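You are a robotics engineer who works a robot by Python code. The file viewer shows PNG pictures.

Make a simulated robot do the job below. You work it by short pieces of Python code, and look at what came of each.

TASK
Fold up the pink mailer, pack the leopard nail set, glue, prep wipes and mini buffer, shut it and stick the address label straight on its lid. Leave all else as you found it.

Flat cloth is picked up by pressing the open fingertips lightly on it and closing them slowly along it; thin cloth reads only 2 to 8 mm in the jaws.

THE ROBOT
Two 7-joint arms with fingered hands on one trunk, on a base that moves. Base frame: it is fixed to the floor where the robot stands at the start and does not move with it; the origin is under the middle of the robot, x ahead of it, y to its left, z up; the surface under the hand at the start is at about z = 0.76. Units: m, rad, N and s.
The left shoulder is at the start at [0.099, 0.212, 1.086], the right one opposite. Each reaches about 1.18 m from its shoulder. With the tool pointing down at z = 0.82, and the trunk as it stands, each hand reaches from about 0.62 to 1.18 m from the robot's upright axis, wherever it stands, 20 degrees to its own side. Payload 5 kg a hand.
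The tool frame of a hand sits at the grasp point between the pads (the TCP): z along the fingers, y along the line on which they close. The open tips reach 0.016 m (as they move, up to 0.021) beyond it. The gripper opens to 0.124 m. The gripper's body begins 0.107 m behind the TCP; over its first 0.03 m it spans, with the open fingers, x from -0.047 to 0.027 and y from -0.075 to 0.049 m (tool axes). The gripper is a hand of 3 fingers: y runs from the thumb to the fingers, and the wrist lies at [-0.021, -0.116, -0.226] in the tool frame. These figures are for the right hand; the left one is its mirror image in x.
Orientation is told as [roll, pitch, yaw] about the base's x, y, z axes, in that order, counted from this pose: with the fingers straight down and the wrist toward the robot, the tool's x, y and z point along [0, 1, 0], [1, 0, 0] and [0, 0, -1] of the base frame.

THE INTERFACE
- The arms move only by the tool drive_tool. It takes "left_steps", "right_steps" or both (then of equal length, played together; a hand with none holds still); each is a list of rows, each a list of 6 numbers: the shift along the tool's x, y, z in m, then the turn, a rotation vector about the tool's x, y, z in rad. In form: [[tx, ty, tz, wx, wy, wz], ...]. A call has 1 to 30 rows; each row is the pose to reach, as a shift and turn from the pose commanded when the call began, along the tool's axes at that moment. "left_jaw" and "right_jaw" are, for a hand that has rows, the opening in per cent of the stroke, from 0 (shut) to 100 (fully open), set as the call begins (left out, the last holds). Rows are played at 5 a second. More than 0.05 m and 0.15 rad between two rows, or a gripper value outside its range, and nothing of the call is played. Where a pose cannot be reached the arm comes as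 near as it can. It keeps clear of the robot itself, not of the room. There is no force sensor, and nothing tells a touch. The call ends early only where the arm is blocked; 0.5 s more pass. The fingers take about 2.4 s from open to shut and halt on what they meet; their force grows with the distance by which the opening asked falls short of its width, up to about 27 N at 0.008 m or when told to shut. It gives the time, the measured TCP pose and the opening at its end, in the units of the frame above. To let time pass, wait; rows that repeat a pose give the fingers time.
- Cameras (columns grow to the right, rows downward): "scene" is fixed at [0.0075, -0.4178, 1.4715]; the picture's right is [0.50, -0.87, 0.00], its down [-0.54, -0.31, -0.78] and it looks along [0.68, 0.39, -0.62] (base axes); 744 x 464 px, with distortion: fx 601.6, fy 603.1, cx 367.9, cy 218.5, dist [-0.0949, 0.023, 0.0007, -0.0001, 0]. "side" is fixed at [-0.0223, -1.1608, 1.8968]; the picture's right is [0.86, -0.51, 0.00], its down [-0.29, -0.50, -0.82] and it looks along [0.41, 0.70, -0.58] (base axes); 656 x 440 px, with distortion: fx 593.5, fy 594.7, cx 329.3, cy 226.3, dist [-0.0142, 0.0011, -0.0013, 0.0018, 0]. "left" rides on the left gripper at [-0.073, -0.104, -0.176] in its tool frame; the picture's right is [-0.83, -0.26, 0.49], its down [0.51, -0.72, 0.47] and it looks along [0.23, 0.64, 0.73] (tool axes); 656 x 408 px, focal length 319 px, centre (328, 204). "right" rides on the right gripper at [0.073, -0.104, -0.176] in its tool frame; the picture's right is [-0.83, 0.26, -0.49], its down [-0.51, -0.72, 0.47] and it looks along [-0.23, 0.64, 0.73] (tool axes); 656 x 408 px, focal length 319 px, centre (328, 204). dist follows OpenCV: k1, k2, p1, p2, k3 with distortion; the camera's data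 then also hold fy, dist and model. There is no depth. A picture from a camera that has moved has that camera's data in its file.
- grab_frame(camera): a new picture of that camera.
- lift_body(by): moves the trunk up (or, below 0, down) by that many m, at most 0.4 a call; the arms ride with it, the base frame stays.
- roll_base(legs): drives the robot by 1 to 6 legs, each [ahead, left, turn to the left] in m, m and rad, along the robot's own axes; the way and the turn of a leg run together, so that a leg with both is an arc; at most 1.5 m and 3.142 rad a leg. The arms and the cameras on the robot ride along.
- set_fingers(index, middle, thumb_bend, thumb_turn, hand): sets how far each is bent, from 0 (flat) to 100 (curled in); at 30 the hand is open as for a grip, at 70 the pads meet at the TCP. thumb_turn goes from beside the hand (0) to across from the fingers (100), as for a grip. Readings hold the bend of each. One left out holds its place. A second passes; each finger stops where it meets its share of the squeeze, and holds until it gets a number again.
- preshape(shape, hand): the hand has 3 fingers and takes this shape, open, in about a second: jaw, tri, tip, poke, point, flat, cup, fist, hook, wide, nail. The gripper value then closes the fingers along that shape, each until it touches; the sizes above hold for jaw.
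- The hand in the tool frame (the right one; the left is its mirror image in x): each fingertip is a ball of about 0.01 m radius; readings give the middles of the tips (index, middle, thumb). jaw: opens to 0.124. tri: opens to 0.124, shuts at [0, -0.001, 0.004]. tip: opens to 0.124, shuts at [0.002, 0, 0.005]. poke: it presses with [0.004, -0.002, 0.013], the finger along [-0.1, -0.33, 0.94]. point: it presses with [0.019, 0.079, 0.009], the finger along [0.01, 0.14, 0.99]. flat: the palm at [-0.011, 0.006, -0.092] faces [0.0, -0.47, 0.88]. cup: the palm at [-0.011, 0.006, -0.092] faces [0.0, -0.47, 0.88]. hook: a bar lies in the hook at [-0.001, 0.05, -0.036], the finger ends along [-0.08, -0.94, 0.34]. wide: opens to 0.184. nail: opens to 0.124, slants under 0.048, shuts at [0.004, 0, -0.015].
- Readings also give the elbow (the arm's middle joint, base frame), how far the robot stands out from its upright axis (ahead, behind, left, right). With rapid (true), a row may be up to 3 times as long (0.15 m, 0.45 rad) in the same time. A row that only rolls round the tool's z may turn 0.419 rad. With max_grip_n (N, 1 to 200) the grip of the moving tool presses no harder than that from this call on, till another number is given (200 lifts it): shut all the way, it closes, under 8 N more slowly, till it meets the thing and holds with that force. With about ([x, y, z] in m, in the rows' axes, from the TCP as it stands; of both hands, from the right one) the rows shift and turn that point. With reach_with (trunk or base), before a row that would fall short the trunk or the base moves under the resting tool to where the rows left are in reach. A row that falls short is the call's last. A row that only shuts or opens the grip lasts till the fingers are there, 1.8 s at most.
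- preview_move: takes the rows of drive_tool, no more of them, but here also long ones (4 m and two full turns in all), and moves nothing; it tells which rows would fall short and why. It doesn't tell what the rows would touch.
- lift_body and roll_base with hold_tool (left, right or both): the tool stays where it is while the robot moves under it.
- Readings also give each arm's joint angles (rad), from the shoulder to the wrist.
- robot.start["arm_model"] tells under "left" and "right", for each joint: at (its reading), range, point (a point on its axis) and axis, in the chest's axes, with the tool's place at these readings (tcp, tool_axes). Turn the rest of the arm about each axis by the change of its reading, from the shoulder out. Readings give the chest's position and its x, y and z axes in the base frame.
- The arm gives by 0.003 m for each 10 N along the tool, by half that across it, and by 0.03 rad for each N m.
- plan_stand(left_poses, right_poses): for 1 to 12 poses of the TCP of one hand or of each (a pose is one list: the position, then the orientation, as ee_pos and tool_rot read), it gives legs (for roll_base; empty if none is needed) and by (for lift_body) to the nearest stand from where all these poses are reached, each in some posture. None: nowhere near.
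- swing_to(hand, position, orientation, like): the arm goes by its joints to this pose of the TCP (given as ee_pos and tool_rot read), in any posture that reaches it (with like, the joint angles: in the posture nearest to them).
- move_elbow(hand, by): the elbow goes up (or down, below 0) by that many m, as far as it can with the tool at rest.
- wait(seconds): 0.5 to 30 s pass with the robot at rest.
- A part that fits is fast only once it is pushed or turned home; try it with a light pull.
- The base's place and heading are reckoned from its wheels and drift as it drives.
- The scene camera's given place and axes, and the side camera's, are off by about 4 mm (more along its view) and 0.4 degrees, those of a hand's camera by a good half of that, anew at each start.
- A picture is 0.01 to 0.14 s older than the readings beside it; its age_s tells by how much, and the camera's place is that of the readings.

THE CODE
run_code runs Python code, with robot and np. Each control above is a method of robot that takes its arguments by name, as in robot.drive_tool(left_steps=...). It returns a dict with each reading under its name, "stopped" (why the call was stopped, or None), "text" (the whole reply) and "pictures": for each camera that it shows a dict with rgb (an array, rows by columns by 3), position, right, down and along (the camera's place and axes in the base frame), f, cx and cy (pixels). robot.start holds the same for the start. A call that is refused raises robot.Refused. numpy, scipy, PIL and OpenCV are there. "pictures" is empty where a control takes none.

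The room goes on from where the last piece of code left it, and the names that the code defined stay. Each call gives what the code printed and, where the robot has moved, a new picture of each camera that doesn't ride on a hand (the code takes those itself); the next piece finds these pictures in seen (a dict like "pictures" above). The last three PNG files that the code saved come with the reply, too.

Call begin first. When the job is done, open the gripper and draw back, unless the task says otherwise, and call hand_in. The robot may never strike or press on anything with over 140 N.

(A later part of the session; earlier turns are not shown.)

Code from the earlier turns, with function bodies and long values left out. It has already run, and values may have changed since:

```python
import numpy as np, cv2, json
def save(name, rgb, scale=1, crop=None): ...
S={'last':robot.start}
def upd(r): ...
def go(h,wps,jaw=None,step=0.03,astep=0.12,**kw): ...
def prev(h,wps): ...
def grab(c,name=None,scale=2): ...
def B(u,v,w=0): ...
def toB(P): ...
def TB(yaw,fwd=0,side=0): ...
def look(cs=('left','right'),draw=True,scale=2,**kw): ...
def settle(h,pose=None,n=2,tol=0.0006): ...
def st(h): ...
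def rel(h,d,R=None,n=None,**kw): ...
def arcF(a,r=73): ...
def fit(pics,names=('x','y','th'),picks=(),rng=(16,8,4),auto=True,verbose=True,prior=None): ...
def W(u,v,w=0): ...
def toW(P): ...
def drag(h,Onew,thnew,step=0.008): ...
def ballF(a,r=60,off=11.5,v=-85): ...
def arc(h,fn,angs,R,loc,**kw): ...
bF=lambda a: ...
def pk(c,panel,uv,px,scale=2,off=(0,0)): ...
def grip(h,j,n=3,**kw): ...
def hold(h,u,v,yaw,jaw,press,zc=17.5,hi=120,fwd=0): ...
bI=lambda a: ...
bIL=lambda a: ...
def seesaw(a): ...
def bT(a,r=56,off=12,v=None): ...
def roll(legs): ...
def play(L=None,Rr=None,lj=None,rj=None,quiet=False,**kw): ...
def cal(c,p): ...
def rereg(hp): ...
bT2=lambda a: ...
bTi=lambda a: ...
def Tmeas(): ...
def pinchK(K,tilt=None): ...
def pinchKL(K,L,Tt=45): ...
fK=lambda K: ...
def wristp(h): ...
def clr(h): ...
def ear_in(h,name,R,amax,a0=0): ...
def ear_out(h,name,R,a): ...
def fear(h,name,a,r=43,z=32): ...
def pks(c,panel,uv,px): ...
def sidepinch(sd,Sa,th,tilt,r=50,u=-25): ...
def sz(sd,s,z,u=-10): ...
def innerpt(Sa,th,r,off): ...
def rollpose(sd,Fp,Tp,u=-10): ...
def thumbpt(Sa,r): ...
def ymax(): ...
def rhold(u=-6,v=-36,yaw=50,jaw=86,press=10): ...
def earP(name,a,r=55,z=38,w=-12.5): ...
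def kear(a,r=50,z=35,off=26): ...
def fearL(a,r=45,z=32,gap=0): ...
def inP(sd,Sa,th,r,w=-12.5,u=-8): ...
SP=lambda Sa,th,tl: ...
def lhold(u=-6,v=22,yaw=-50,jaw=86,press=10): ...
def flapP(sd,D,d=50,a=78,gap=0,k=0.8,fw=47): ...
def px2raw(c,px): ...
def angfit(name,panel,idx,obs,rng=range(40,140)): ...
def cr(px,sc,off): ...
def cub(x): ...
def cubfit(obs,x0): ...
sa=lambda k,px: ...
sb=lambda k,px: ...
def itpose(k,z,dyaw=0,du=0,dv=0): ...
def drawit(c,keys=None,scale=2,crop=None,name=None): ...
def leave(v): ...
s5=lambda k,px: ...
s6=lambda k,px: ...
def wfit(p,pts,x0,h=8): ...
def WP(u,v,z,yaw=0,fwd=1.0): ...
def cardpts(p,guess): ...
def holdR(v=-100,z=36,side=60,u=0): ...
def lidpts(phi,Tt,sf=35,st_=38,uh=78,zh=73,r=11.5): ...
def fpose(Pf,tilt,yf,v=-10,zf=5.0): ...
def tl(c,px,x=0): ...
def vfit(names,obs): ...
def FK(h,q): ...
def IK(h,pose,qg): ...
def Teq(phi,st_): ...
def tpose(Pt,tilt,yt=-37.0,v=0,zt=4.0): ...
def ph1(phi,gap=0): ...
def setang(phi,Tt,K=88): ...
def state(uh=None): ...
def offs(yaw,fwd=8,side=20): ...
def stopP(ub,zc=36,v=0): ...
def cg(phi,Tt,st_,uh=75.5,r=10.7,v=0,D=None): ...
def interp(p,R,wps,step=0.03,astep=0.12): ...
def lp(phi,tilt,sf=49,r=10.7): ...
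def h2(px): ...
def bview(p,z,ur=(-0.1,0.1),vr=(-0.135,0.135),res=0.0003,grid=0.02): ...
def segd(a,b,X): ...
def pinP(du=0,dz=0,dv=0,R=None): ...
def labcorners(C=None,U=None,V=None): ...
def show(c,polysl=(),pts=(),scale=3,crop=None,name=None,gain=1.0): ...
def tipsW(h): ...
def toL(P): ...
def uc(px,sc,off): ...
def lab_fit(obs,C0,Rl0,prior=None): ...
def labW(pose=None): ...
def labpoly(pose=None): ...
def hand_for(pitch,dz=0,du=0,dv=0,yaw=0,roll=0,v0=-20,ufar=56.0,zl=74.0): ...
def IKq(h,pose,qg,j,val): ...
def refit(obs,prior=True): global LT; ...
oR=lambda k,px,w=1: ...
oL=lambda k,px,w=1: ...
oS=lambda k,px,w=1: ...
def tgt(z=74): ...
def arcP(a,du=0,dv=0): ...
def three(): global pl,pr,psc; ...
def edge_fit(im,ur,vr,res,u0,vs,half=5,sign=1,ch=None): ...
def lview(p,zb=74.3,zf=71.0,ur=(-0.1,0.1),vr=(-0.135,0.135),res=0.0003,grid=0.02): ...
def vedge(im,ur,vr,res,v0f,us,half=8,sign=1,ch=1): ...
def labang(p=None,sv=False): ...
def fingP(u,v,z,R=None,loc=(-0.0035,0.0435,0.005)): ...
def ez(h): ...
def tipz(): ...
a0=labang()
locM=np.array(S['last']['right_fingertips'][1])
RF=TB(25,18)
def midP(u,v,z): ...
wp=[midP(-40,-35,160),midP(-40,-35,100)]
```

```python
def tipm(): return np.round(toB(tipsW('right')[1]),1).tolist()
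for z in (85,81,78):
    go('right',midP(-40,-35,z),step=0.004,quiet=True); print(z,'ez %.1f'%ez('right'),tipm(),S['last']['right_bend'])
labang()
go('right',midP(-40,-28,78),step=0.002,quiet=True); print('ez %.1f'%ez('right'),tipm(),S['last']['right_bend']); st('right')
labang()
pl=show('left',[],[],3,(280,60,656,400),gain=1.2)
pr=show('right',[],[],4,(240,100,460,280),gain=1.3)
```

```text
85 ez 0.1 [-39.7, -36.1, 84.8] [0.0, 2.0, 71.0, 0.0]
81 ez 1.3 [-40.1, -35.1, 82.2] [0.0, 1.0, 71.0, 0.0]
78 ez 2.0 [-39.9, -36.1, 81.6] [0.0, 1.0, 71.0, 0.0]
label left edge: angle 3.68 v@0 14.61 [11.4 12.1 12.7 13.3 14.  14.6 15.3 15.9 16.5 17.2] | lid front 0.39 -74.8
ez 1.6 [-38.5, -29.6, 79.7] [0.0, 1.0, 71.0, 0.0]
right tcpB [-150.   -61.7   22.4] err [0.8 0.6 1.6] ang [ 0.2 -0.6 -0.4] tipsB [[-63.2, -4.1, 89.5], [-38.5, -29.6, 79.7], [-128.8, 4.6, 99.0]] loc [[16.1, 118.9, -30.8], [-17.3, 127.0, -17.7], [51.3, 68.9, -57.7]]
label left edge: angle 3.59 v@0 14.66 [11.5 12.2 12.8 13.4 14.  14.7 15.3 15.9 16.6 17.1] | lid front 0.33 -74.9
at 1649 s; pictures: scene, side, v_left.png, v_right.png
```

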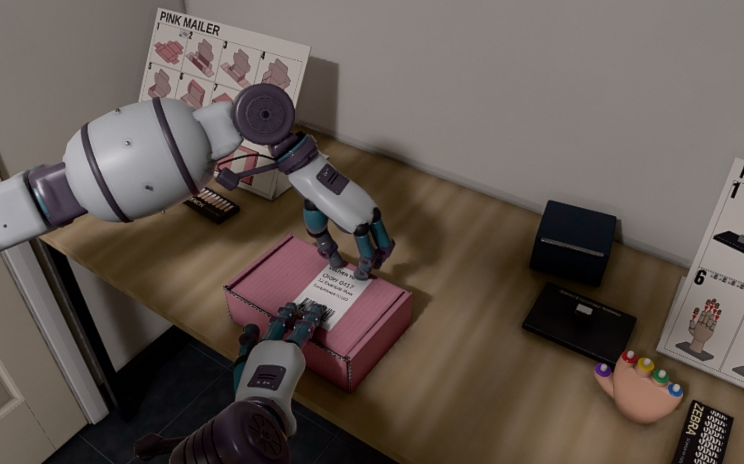

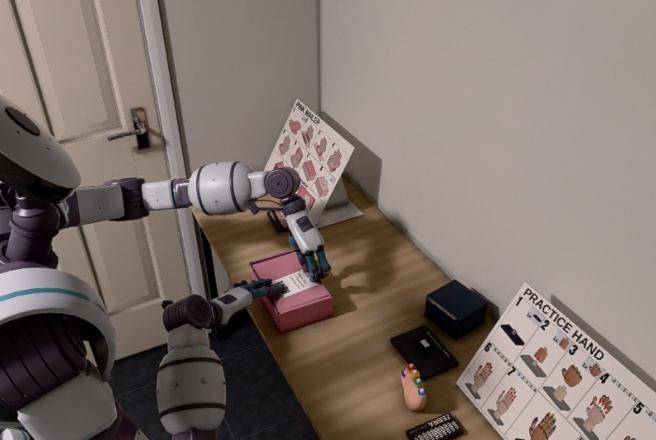

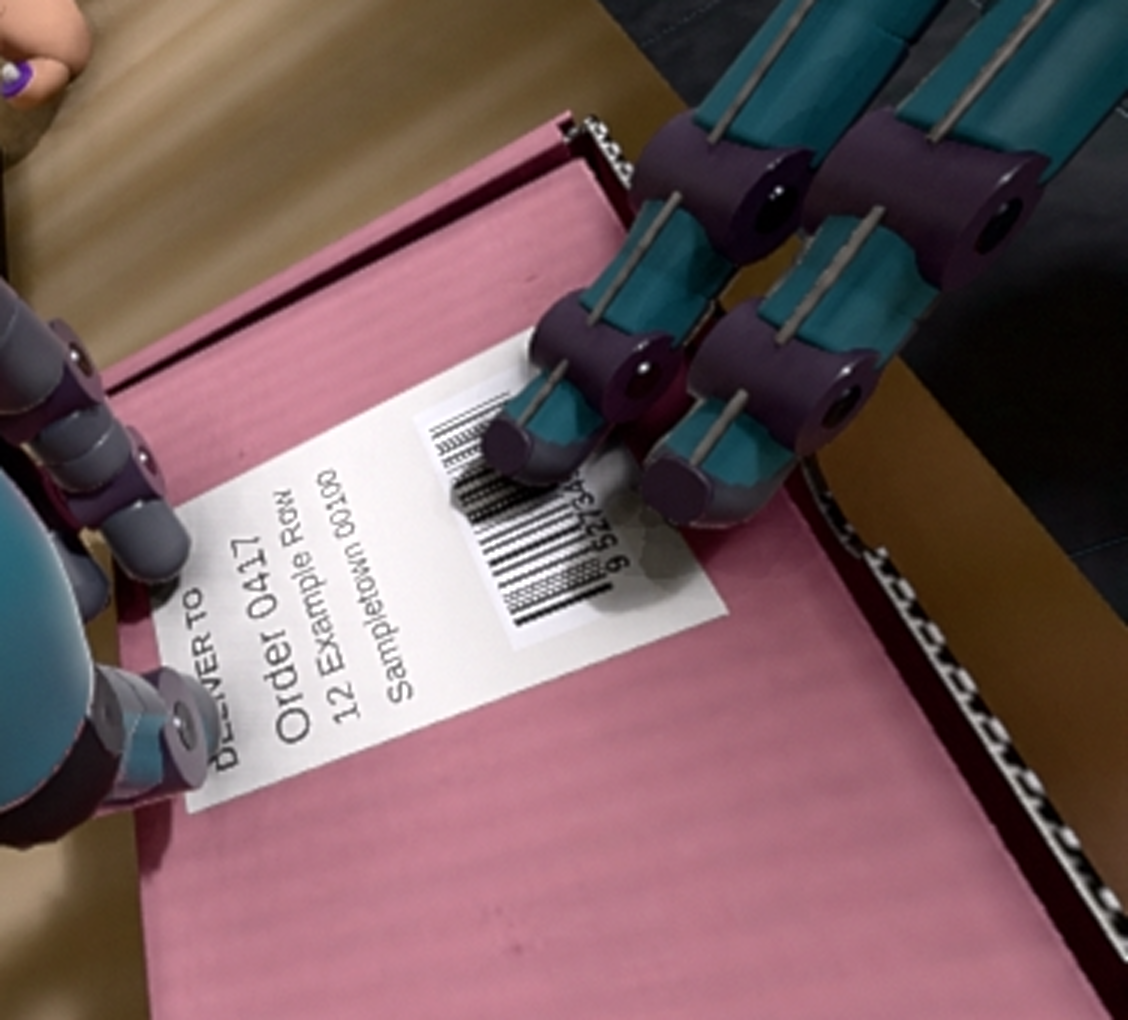

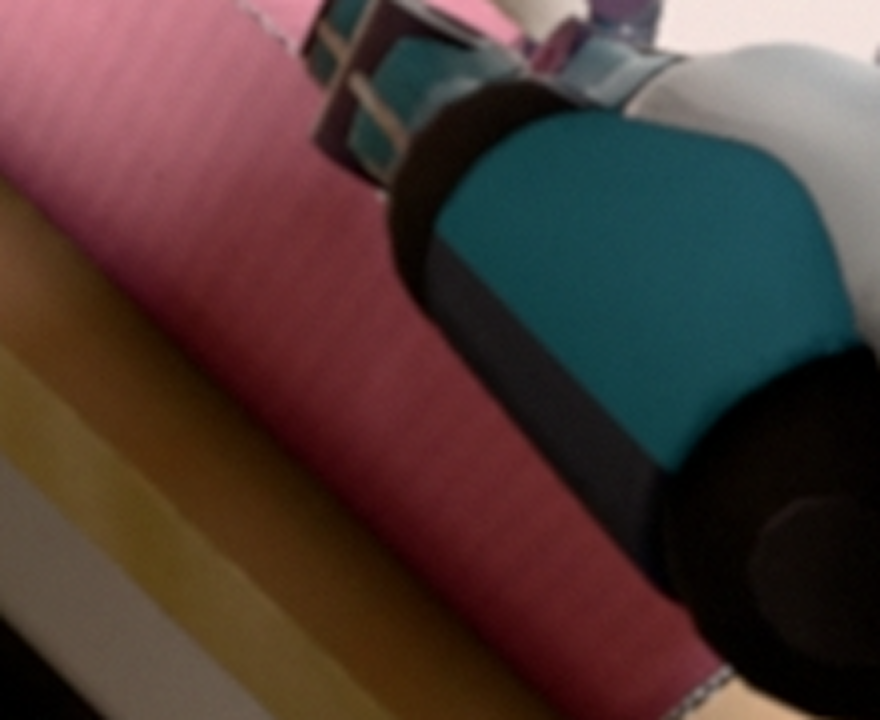

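```python
go('right',midP(-40,-28,73),step=0.003,quiet=True); print('ez %.1f'%ez('right'),tipm(),S['last']['right_bend']); st('right')
labang()
go('right',midP(-40,-19,73),step=0.002,quiet=True); print('ez %.1f'%ez('right'),tipm(),S['last']['right_bend']); st('right')
labang()
pl=show('left',[],[],3,(280,60,656,400),gain=1.2)
```

```text
ez 3.5 [-39.2, -31.8, 80.6] [0.0, 0.0, 71.0, 0.0]
right tcpB [-150.3  -64.8   19.3] err [ 0.5 -2.6  3.5] ang [ 0.2 -1.  -0.2] tipsB [[-64.2, -7.1, 87.1], [-39.2, -31.8, 80.6], [-129.8, 1.3, 96.2]] loc [[16.1, 118.9, -30.8], [-16.8, 128.4, -20.5], [51.3, 68.9, -57.7]]
label left edge: angle 3.63 v@0 14.62 [11.4 12.1 12.7 13.3 14.  14.6 15.2 15.9 16.6 17.1] | lid front 0.35 -74.8
ez 0.5 [-37.0, -22.2, 79.6] [0.0, 0.0, 71.0, 0.0]
right tcpB [-149.7  -55.2   16.3] err [ 1.1 -2.   0.5] ang [ 0.2 -0.6 -0.1] tipsB [[-63.2, 2.6, 83.6], [-37.0, -22.2, 79.6], [-128.8, 11.0, 93.0]] loc [[16.1, 118.9, -30.8], [-17.5, 130.3, -22.8], [51.3, 68.9, -57.7]]
label left edge: angle 3.67 v@0 14.68 [11.5 12.1 12.7 13.4 14.  14.7 15.3 16.  16.7 17.2] | lid front 0.38 -74.8
at 1652 s; pictures: scene, side, v_left.png
```

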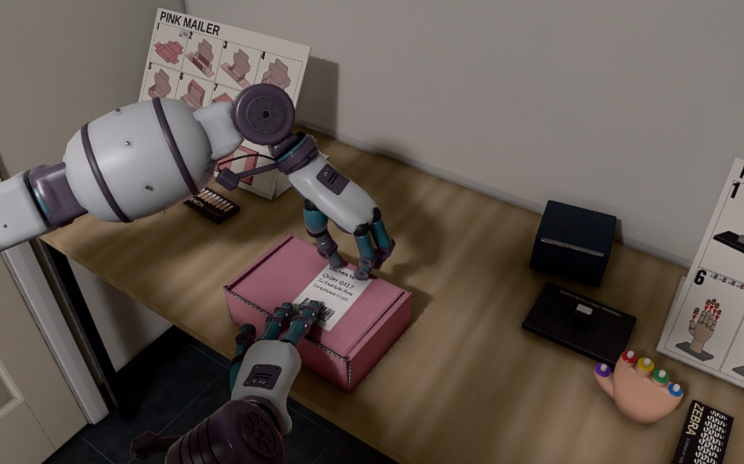

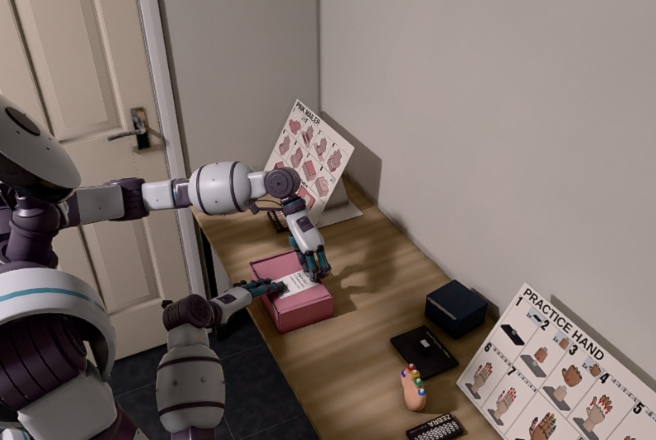

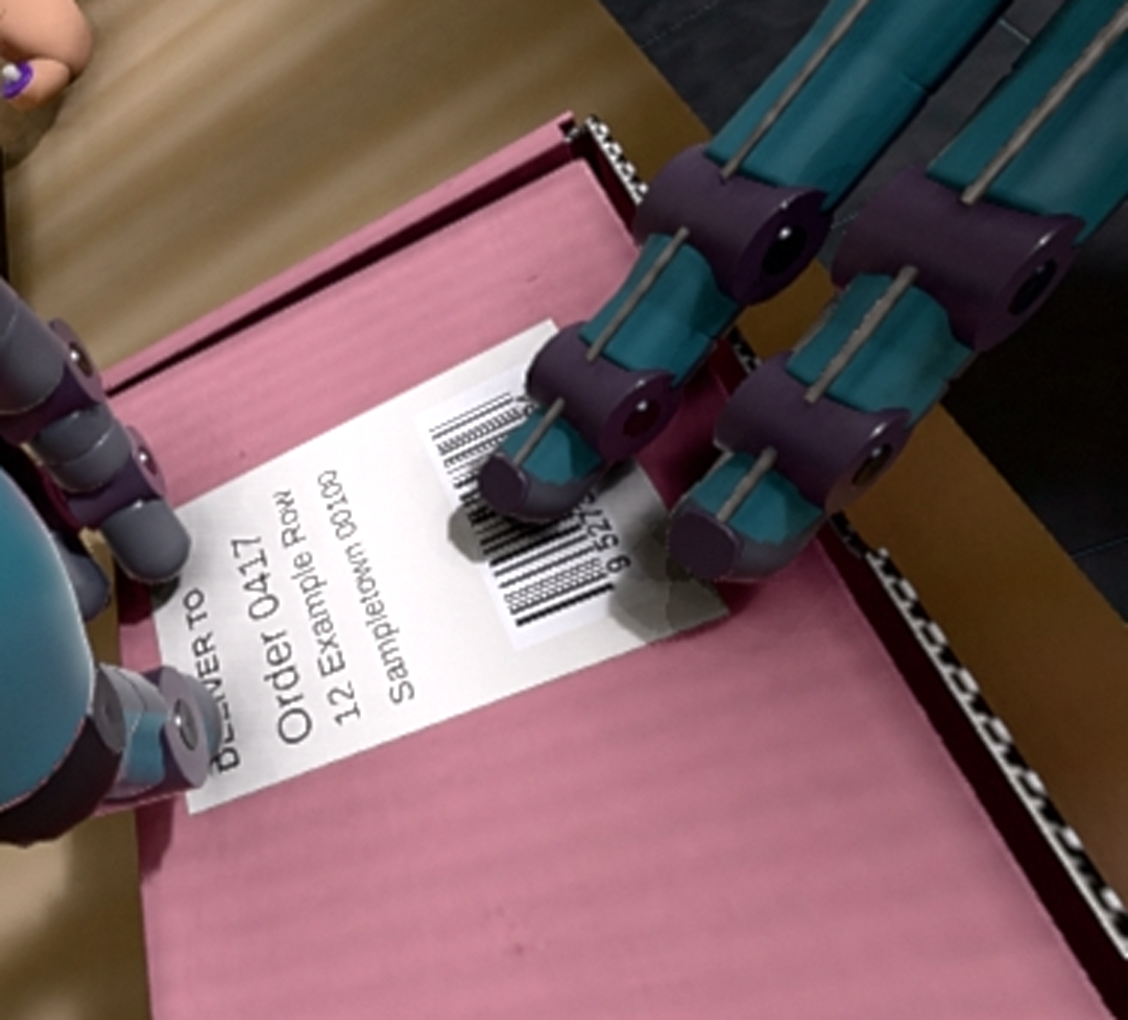

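```python
rel('left',(0,0,14),step=0.005)
rel('left',(-3,78,0),step=0.015)
rel('left',(0,0,-9),step=0.004); st('left')
rel('left',(0,0,-4.5),step=0.003); st('left')
go('right',[midP(-40,-19,88),midP(-38,-34,88)],step=0.006,quiet=True,max_grip_n=15)
go('right',midP(-38,-34,76),step=0.003,quiet=True); print('ez %.1f'%ez('right'),tipm(),S['last']['right_bend']); st('right')
pa=grab('left','left',0); labang(pa)
go('right',midP(-38,-28,76),step=0.002,quiet=True); print('ez %.1f'%ez('right'),tipm(),S['last']['right_bend']); st('right')
pb=grab('left','left',0); labang(pb)
save('o.png',np.vstack([lview(pa),lview(pb)]),1)
```

```text
left tcpB [53.8 59.3 95.5] err [0.8 1.3 0.5] ang [0.  0.1 0.3] tipsB [[50.1, 37.2, 90.4], [72.8, 41.6, 93.6], [49.6, 82.2, 90.7]] loc [[-8.1, 20.8, 5.5], [15.3, 20.7, 4.3], [-0.3, -23.5, 3.6]]
left tcpB [51.8 59.3 92.6] err [-1.2  1.3  2.1] ang [0.  0.1 0.3] tipsB [[48.0, 37.2, 87.5], [70.8, 41.6, 90.7], [47.6, 82.2, 87.8]] loc [[-8.1, 20.8, 5.5], [15.3, 20.7, 4.3], [-0.3, -23.5, 3.6]]
ez 0.8 [-31.5, -36.8, 81.2] [0.0, 0.0, 71.0, 0.0]
right tcpB [-146.4  -69.9   19.6] err [ 2.4 -1.6  0.8] ang [0.1 0.2 0.1] tipsB [[-59.2, -11.4, 85.4], [-31.5, -36.8, 81.2], [-124.7, -3.2, 95.8]] loc [[16.1, 118.9, -30.8], [-18.6, 131.3, -22.4], [51.3, 68.9, -57.7]]
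label left edge: angle 3.37 v@0 16.73 [13.8 14.4 15.  15.5 16.2 16.7 17.3 17.9 18.5 19.1] | lid front 0.38 -74.5
ez 0.8 [-32.9, -31.6, 81.2] [0.0, 0.0, 71.0, 0.0]
right tcpB [-147.9  -64.4   19.6] err [ 0.9 -2.2  0.8] ang [ 0.1  0.2 -0.1] tipsB [[-60.6, -6.2, 85.4], [-32.9, -31.6, 81.2], [-126.0, 2.2, 95.8]] loc [[16.1, 118.9, -30.8], [-18.6, 131.3, -22.4], [51.3, 68.9, -57.7]]
label left edge: angle 3.39 v@0 15.68 [12.7 13.4 13.9 14.5 15.  15.7 16.2 16.9 17.5 18.1] | lid front 0.39 -74.3
at 1660 s; pictures: scene, side, o.png
```

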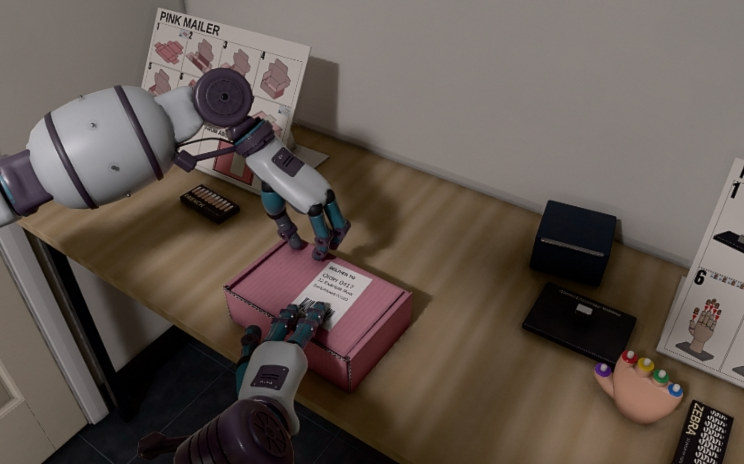

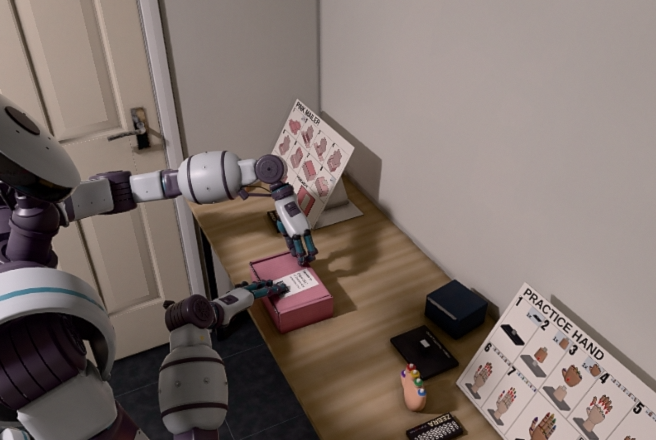

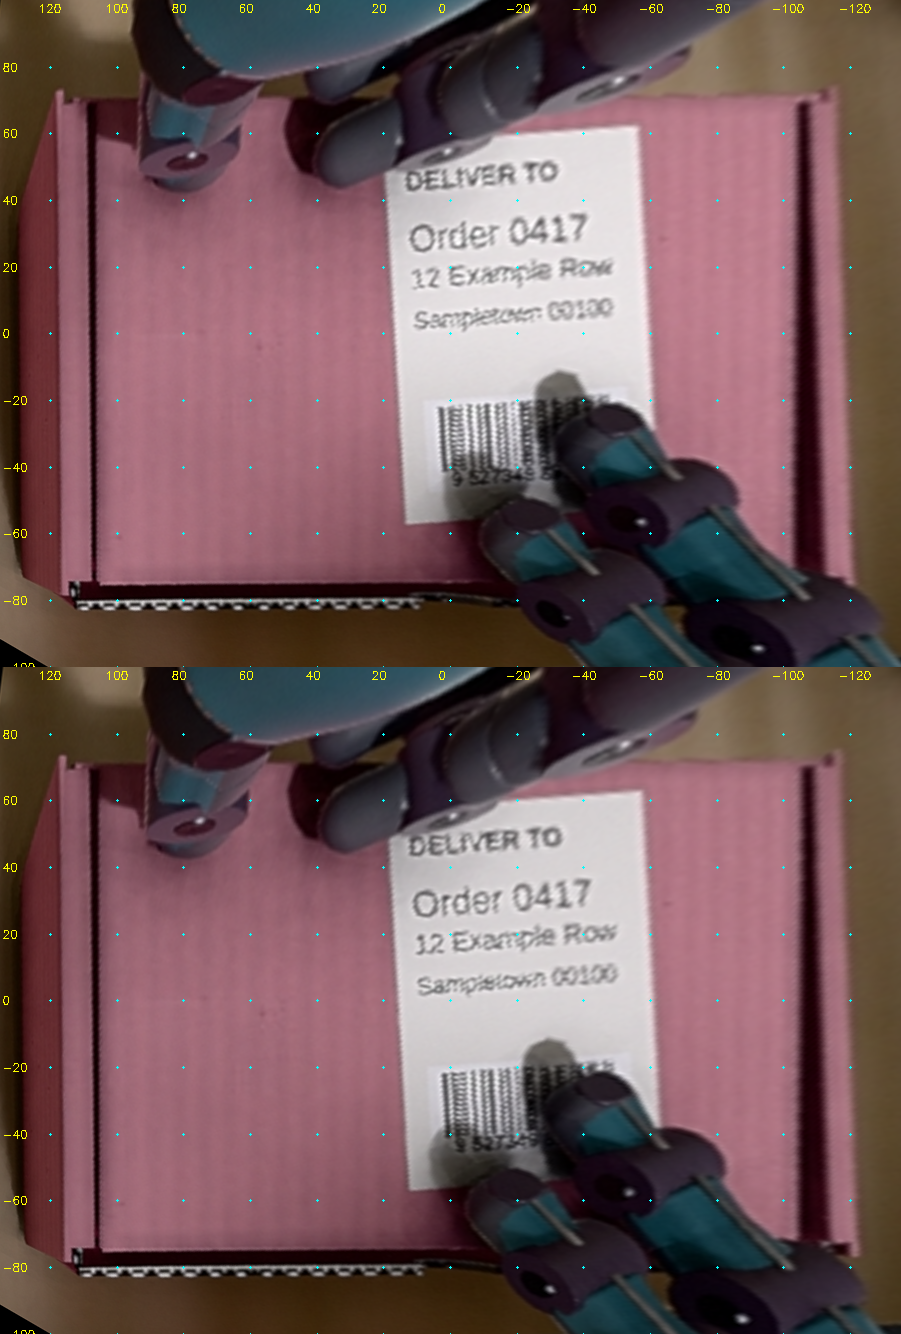

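```python
go('right',midP(-38,-28,70),step=0.003,quiet=True); print('ez %.1f'%ez('right'),tipm(),S['last']['right_bend']); st('right')
pa=grab('left','left',0); labang(pa)
go('right',midP(-38,-21,70),step=0.002,quiet=True); print('ez %.1f'%ez('right'),tipm(),S['last']['right_bend']); st('right'); st('left')
pb=grab('left','left',0); labang(pb)
save('o.png',np.vstack([lview(pa),lview(pb)]),1)
```

```text
ez 1.8 [-33.6, -31.2, 79.7] [0.0, 0.0, 71.0, 0.0]
right tcpB [-147.9  -63.6   14.6] err [ 0.9 -1.3  1.8] ang [ 0.3 -0.4 -0. ] tipsB [[-61.3, -5.7, 81.6], [-33.6, -31.2, 79.7], [-126.8, 2.6, 91.3]] loc [[16.1, 118.9, -30.8], [-18.7, 131.9, -24.6], [51.3, 68.9, -57.7]]
label left edge: angle 3.25 v@0 16.37 [13.5 14.1 14.7 15.2 15.8 16.3 16.9 17.5 18.1 18.7] | lid front 0.46 -74.5
ez 2.6 [-33.9, -28.3, 80.6] [0.0, 0.0, 71.0, 0.0]
right tcpB [-148.4  -56.6   15.4] err [ 0.4 -1.4  2.6] ang [ 0.6 -0.7 -0.4] tipsB [[-61.7, 0.3, 83.2], [-33.9, -28.3, 80.6], [-127.2, 9.0, 92.6]] loc [[16.1, 118.9, -30.8], [-21.5, 130.8, -24.2], [51.3, 68.9, -57.7]]
left tcpB [50.9 58.7 92.9] err [-2.1  0.7  2.4] ang [ 0.2 -0.1  0.2] tipsB [[47.2, 36.7, 87.7], [70.0, 41.0, 91.0], [47.4, 81.2, 87.7]] loc [[-8.1, 20.8, 5.5], [15.3, 20.7, 4.3], [0.2, -22.9, 4.1]]
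label left edge: angle 3.16 v@0 16.15 [13.4 14.  14.5 15.1 15.6 16.1 16.7 17.3 17.8 18.4] | lid front 0.31 -74.4
at 1662 s; pictures: scene, side, o.png
```

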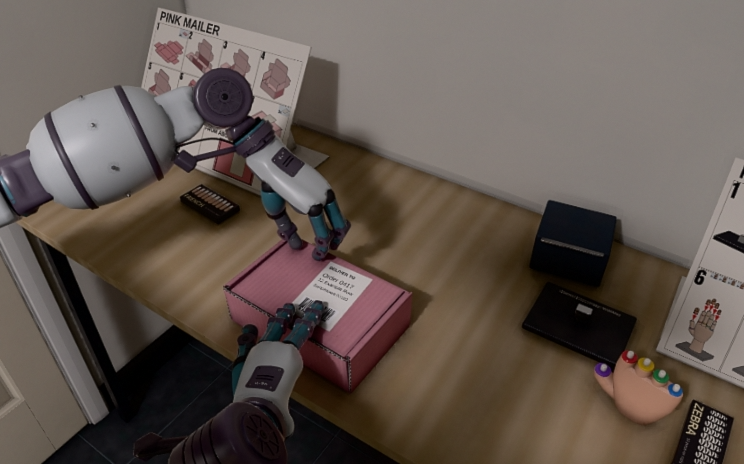

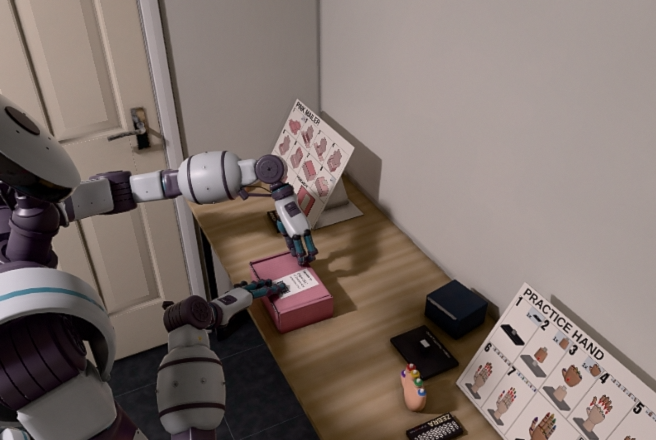

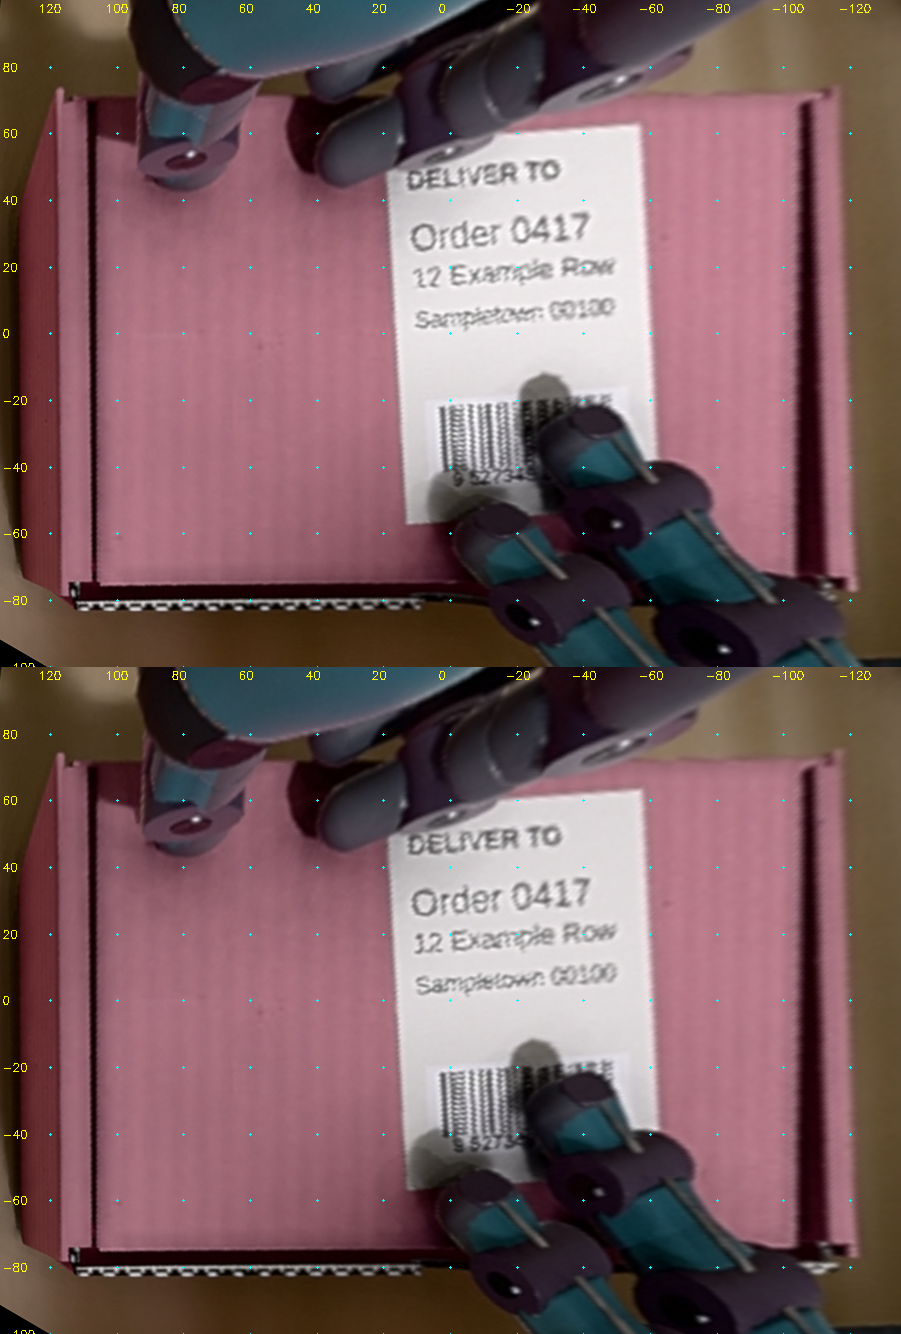

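```python
go('right',midP(-38,-24,100),step=0.008,quiet=True)
go('right',[midP(-50,-40,170),(B(-40,-300,190),TB(15,15))],step=0.025,astep=0.08)
rel('left',(0,0,15),step=0.006)
RLq=TB(-80,3,5)
def zl(u): return 74.3+(u-74)*3.3/148
def pressL(u,v,depth=3.5):
    zc=zl(u)+18.3   # TCP height at first touch
    go('left',(B(u+4,v,zc+12),RLq),step=0.012,quiet=True)
    go('left',(B(u+4,v,zc+2),RLq),step=0.005,quiet=True); e0=ez('left')
    go('left',(B(u+4,v,zc-depth),RLq),step=0.002,quiet=True); upd(robot.wait(seconds=1.0)); print(u,v,'free %.1f pressed %.1f'%(e0,ez('left')),np.round([toB(t) for t in tipsW('left')],1).tolist())
    go('left',(B(u+4,v,zc+12),RLq),step=0.006,quiet=True)
pressL(0,-23)
pl=show('left',[],[],3,(280,60,656,400),gain=1.2); print(ymax())
```

```text
right pos [ 0.4469 -0.3283  0.9515] rpy [  0.  -14.8   9.7] err mm [-0.  -2.   0.7] ang [-0.   0.2  0.2] gap 0.052 q [0.867, 0.581, -0.482, 2.428, 0.297, -1.607, 0.646]
0 -23 free 0.7 pressed 4.7 [[-0.9, -42.9, 87.0], [21.9, -38.5, 90.2], [-0.7, 1.6, 87.1]]
0.435
at 1673 s; pictures: scene, side, v_left.png
```

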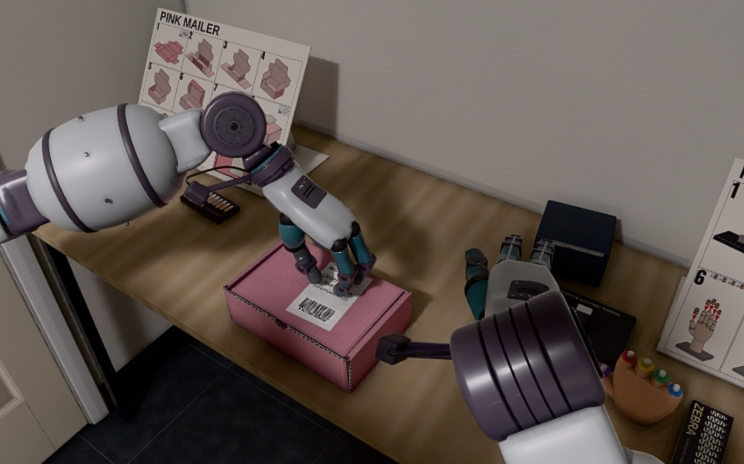

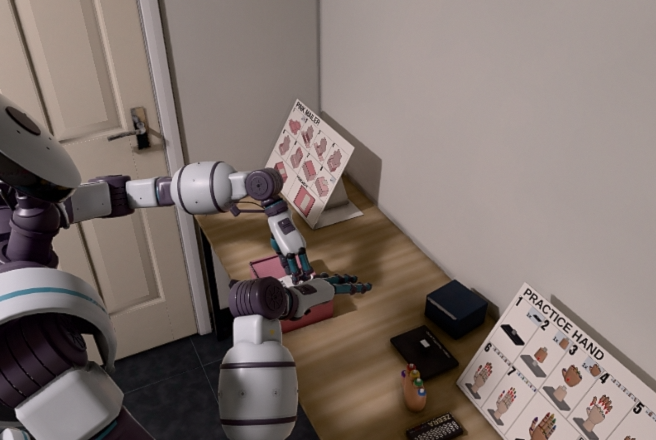

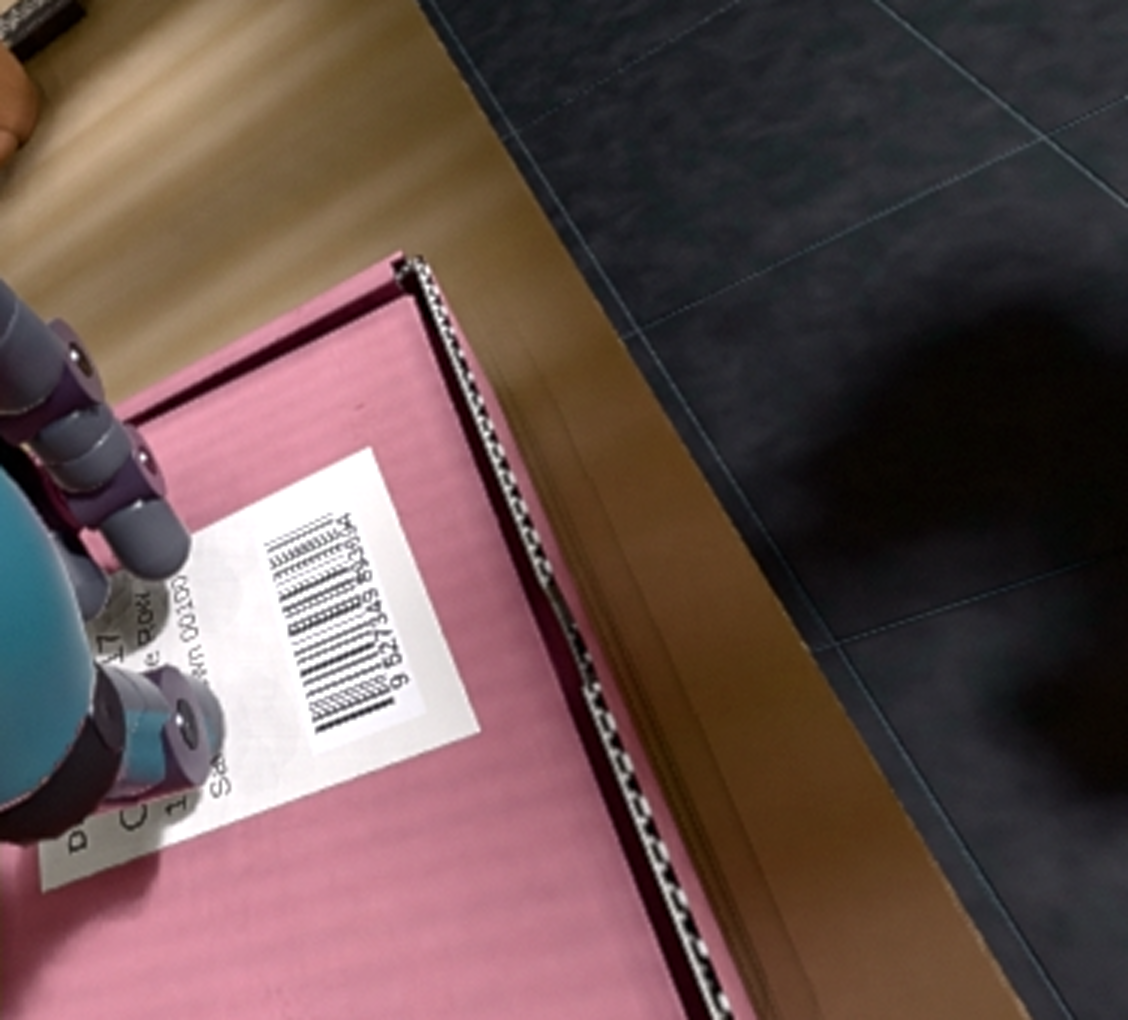

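```python
RLq=TB(-80,0.5,5)
for u,v in ((-44,-22),(-44,-32),(-20,-28),(0,-4),(22,-24),(46,-17),(46,-27)):
    pressL(u,v,depth=2.5)
go('left',[(B(45,0,160),TB(-70,0,3)),(B(10,130,170),TB(-35,-5))],step=0.025,astep=0.1); print(ymax())
pl=grab('left','left',2); labang(pl); psc=grab('scene','scene',0)
save('o.png',np.vstack([lview(pl),lview(psc)]),1)
```

```text
-44 -22 free 2.0 pressed 0.8 [[-44.5, -42.2, 82.3], [-21.7, -37.9, 85.5], [-44.5, 2.3, 84.0]]
-44 -32 free -1.0 pressed 1.1 [[-44.8, -51.8, 82.6], [-22.0, -47.4, 85.8], [-44.7, -7.3, 84.3]]
-20 -28 free 0.8 pressed 1.5 [[-20.4, -50.0, 83.6], [2.8, -44.3, 86.8], [-19.9, -4.1, 85.2]]
0 -4 free 0.7 pressed 1.6 [[-0.1, -26.2, 84.6], [22.1, -21.9, 87.4], [-0.5, 18.2, 85.7]]
22 -24 free 1.2 pressed 1.4 [[22.8, -45.1, 84.5], [45.9, -40.6, 87.5], [24.3, -0.7, 86.7]]
46 -17 free 0.2 pressed 1.3 [[44.9, -37.3, 85.1], [69.0, -32.8, 88.0], [46.0, 7.5, 87.8]]
46 -27 free 0.8 pressed 2.8 [[44.3, -49.1, 86.6], [67.5, -43.8, 89.6], [44.4, -4.5, 87.5]]
left pos [0.5364 0.0984 0.9288] rpy [ -0.    5.  -40.3] err mm [-1.5  1.5 -2. ] ang [0.  0.  0.2] gap 0.0238 q [1.306, 1.063, -0.768, 1.874, 1.323, -1.227, -0.073]
0.5
label left edge: angle 3.66 v@0 15.26 [12.  12.7 13.4 14.  14.6 15.3 15.9 16.4 17.2 17.8] | lid front 0.3 -74.6
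at 1708 s; pictures: scene, side, left.png, o.png
```

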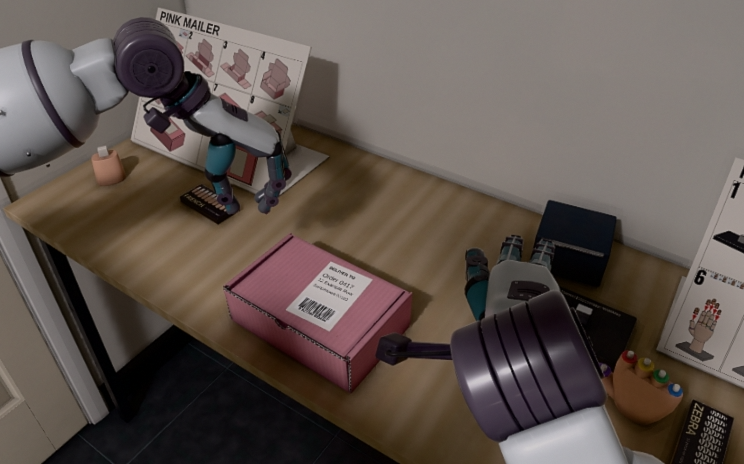

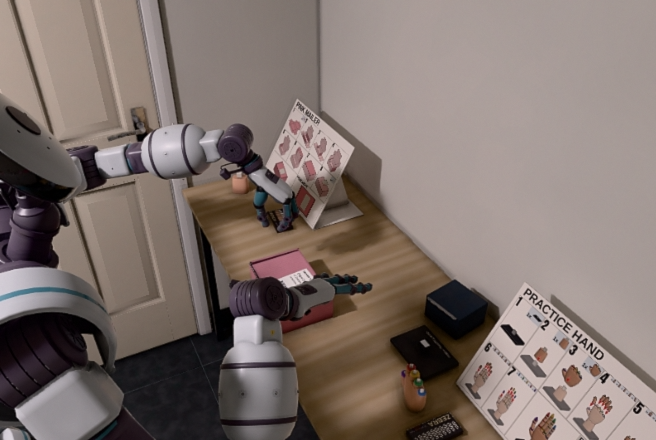

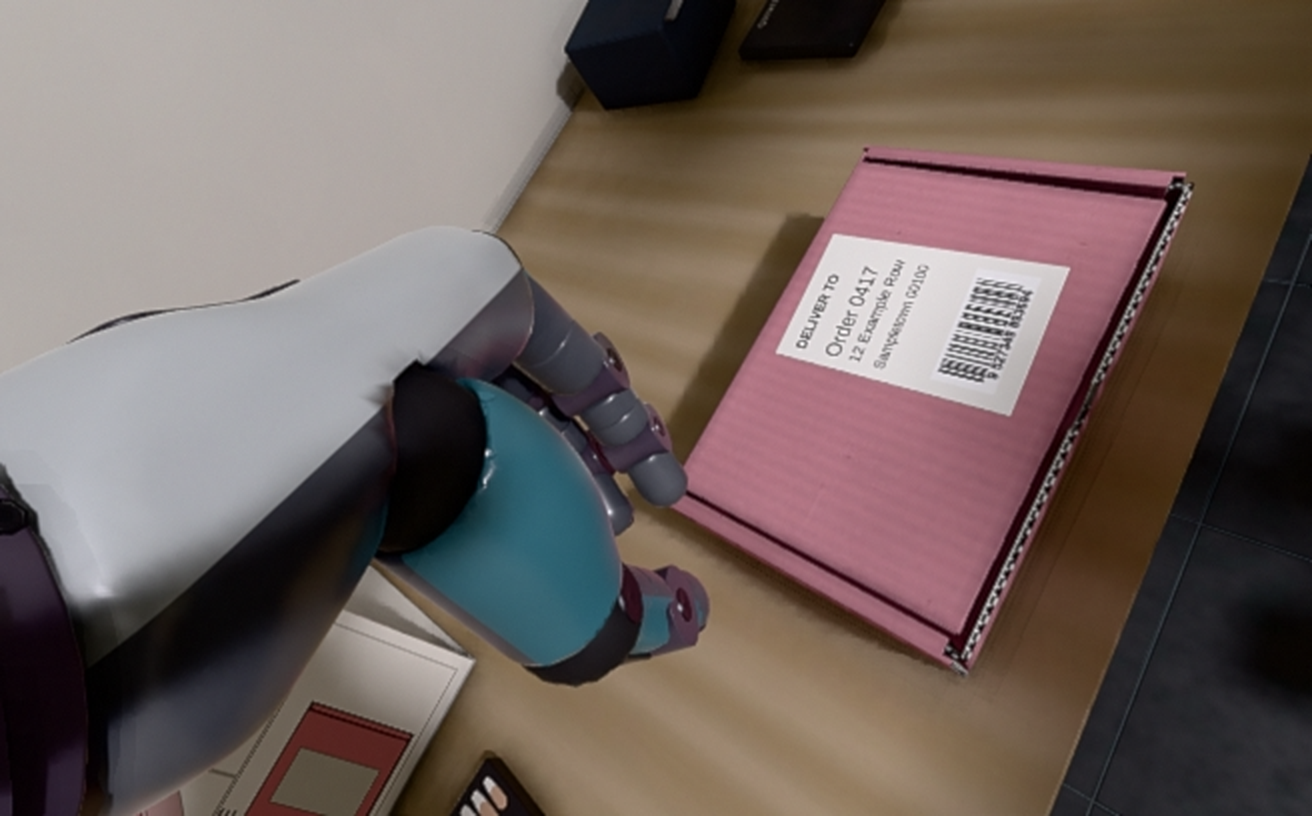

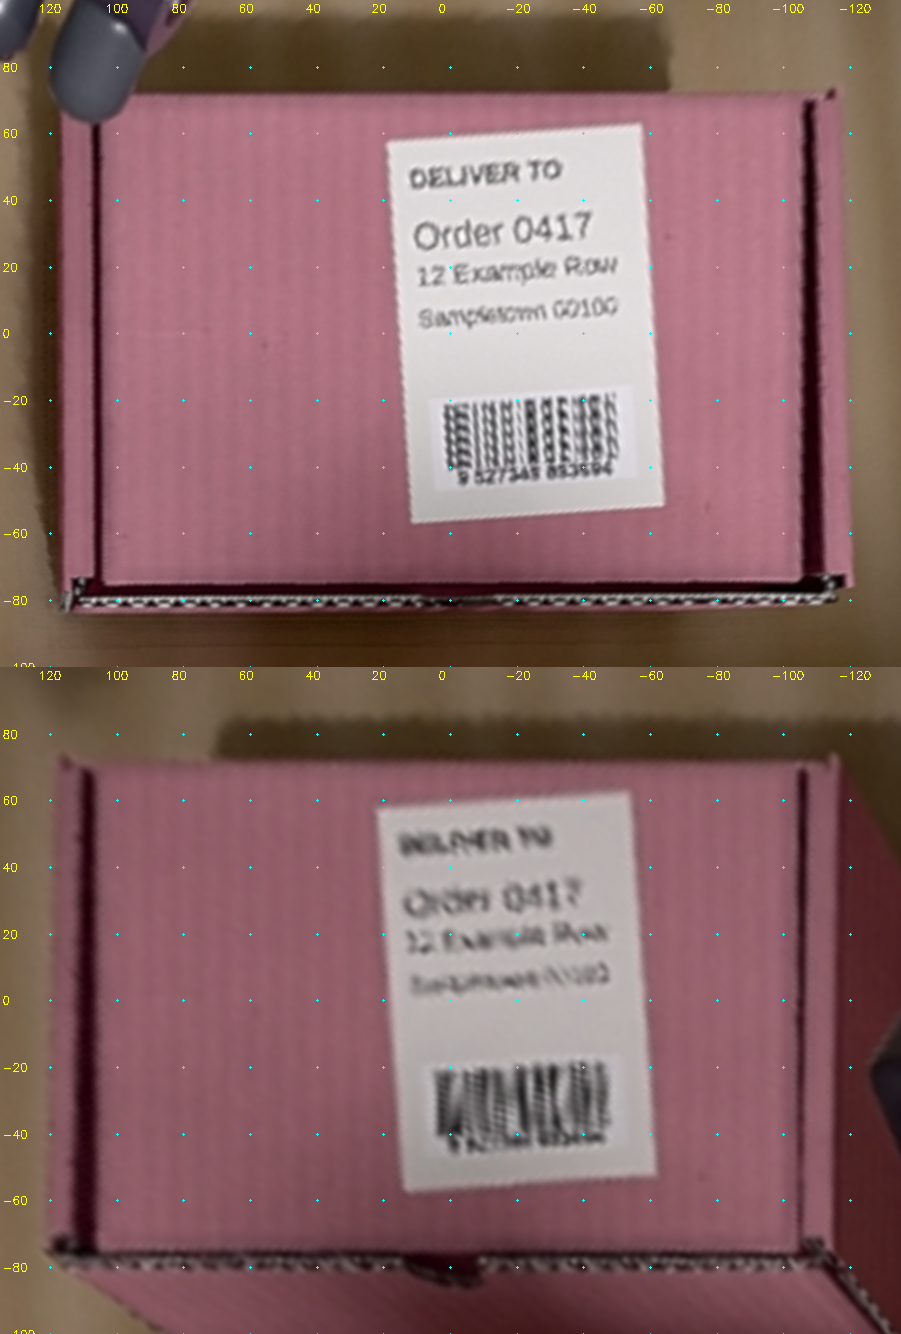

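```python
RLq=TB(-80,1.5,5)
go('left',[(B(0,0,160),TB(-70,0,3))],step=0.025,astep=0.1,quiet=True)
for u,v in ((-42,-27),(2,-23),(45,-21)):
    pressL(u,v,depth=5.0)
go('left',[(B(45,0,160),TB(-70,0,3)),(B(10,130,170),TB(-35,-5))],step=0.025,astep=0.1); print(ymax())
pl=grab('left','left',0); labang(pl)
look(('scene',),draw=False)
```

```text
-42 -27 free 1.4 pressed 4.1 [[-43.1, -49.3, 83.9], [-19.3, -43.6, 86.6], [-42.0, -4.0, 84.6]]
2 -23 free -0.6 pressed 4.6 [[1.1, -44.3, 85.4], [25.0, -40.1, 88.1], [2.4, -2.2, 87.0]]
45 -21 free -0.5 pressed 5.7 [[43.2, -41.0, 87.5], [67.1, -36.9, 90.2], [44.9, 2.0, 88.0]]
left pos [0.536  0.1004 0.9301] rpy [  0.    5.1 -40.2] err mm [-1.9  3.5 -0.7] ang [0.1 0.1 0.3] gap 0.0223 q [1.306, 1.065, -0.77, 1.876, 1.323, -1.223, -0.07]
0.5
label left edge: angle 3.81 v@0 15.21 [11.9 12.6 13.3 13.9 14.6 15.2 15.8 16.5 17.2 18. ] | lid front 0.33 -74.1
at 1729 s; pictures: scene, side, v_scene.png
```

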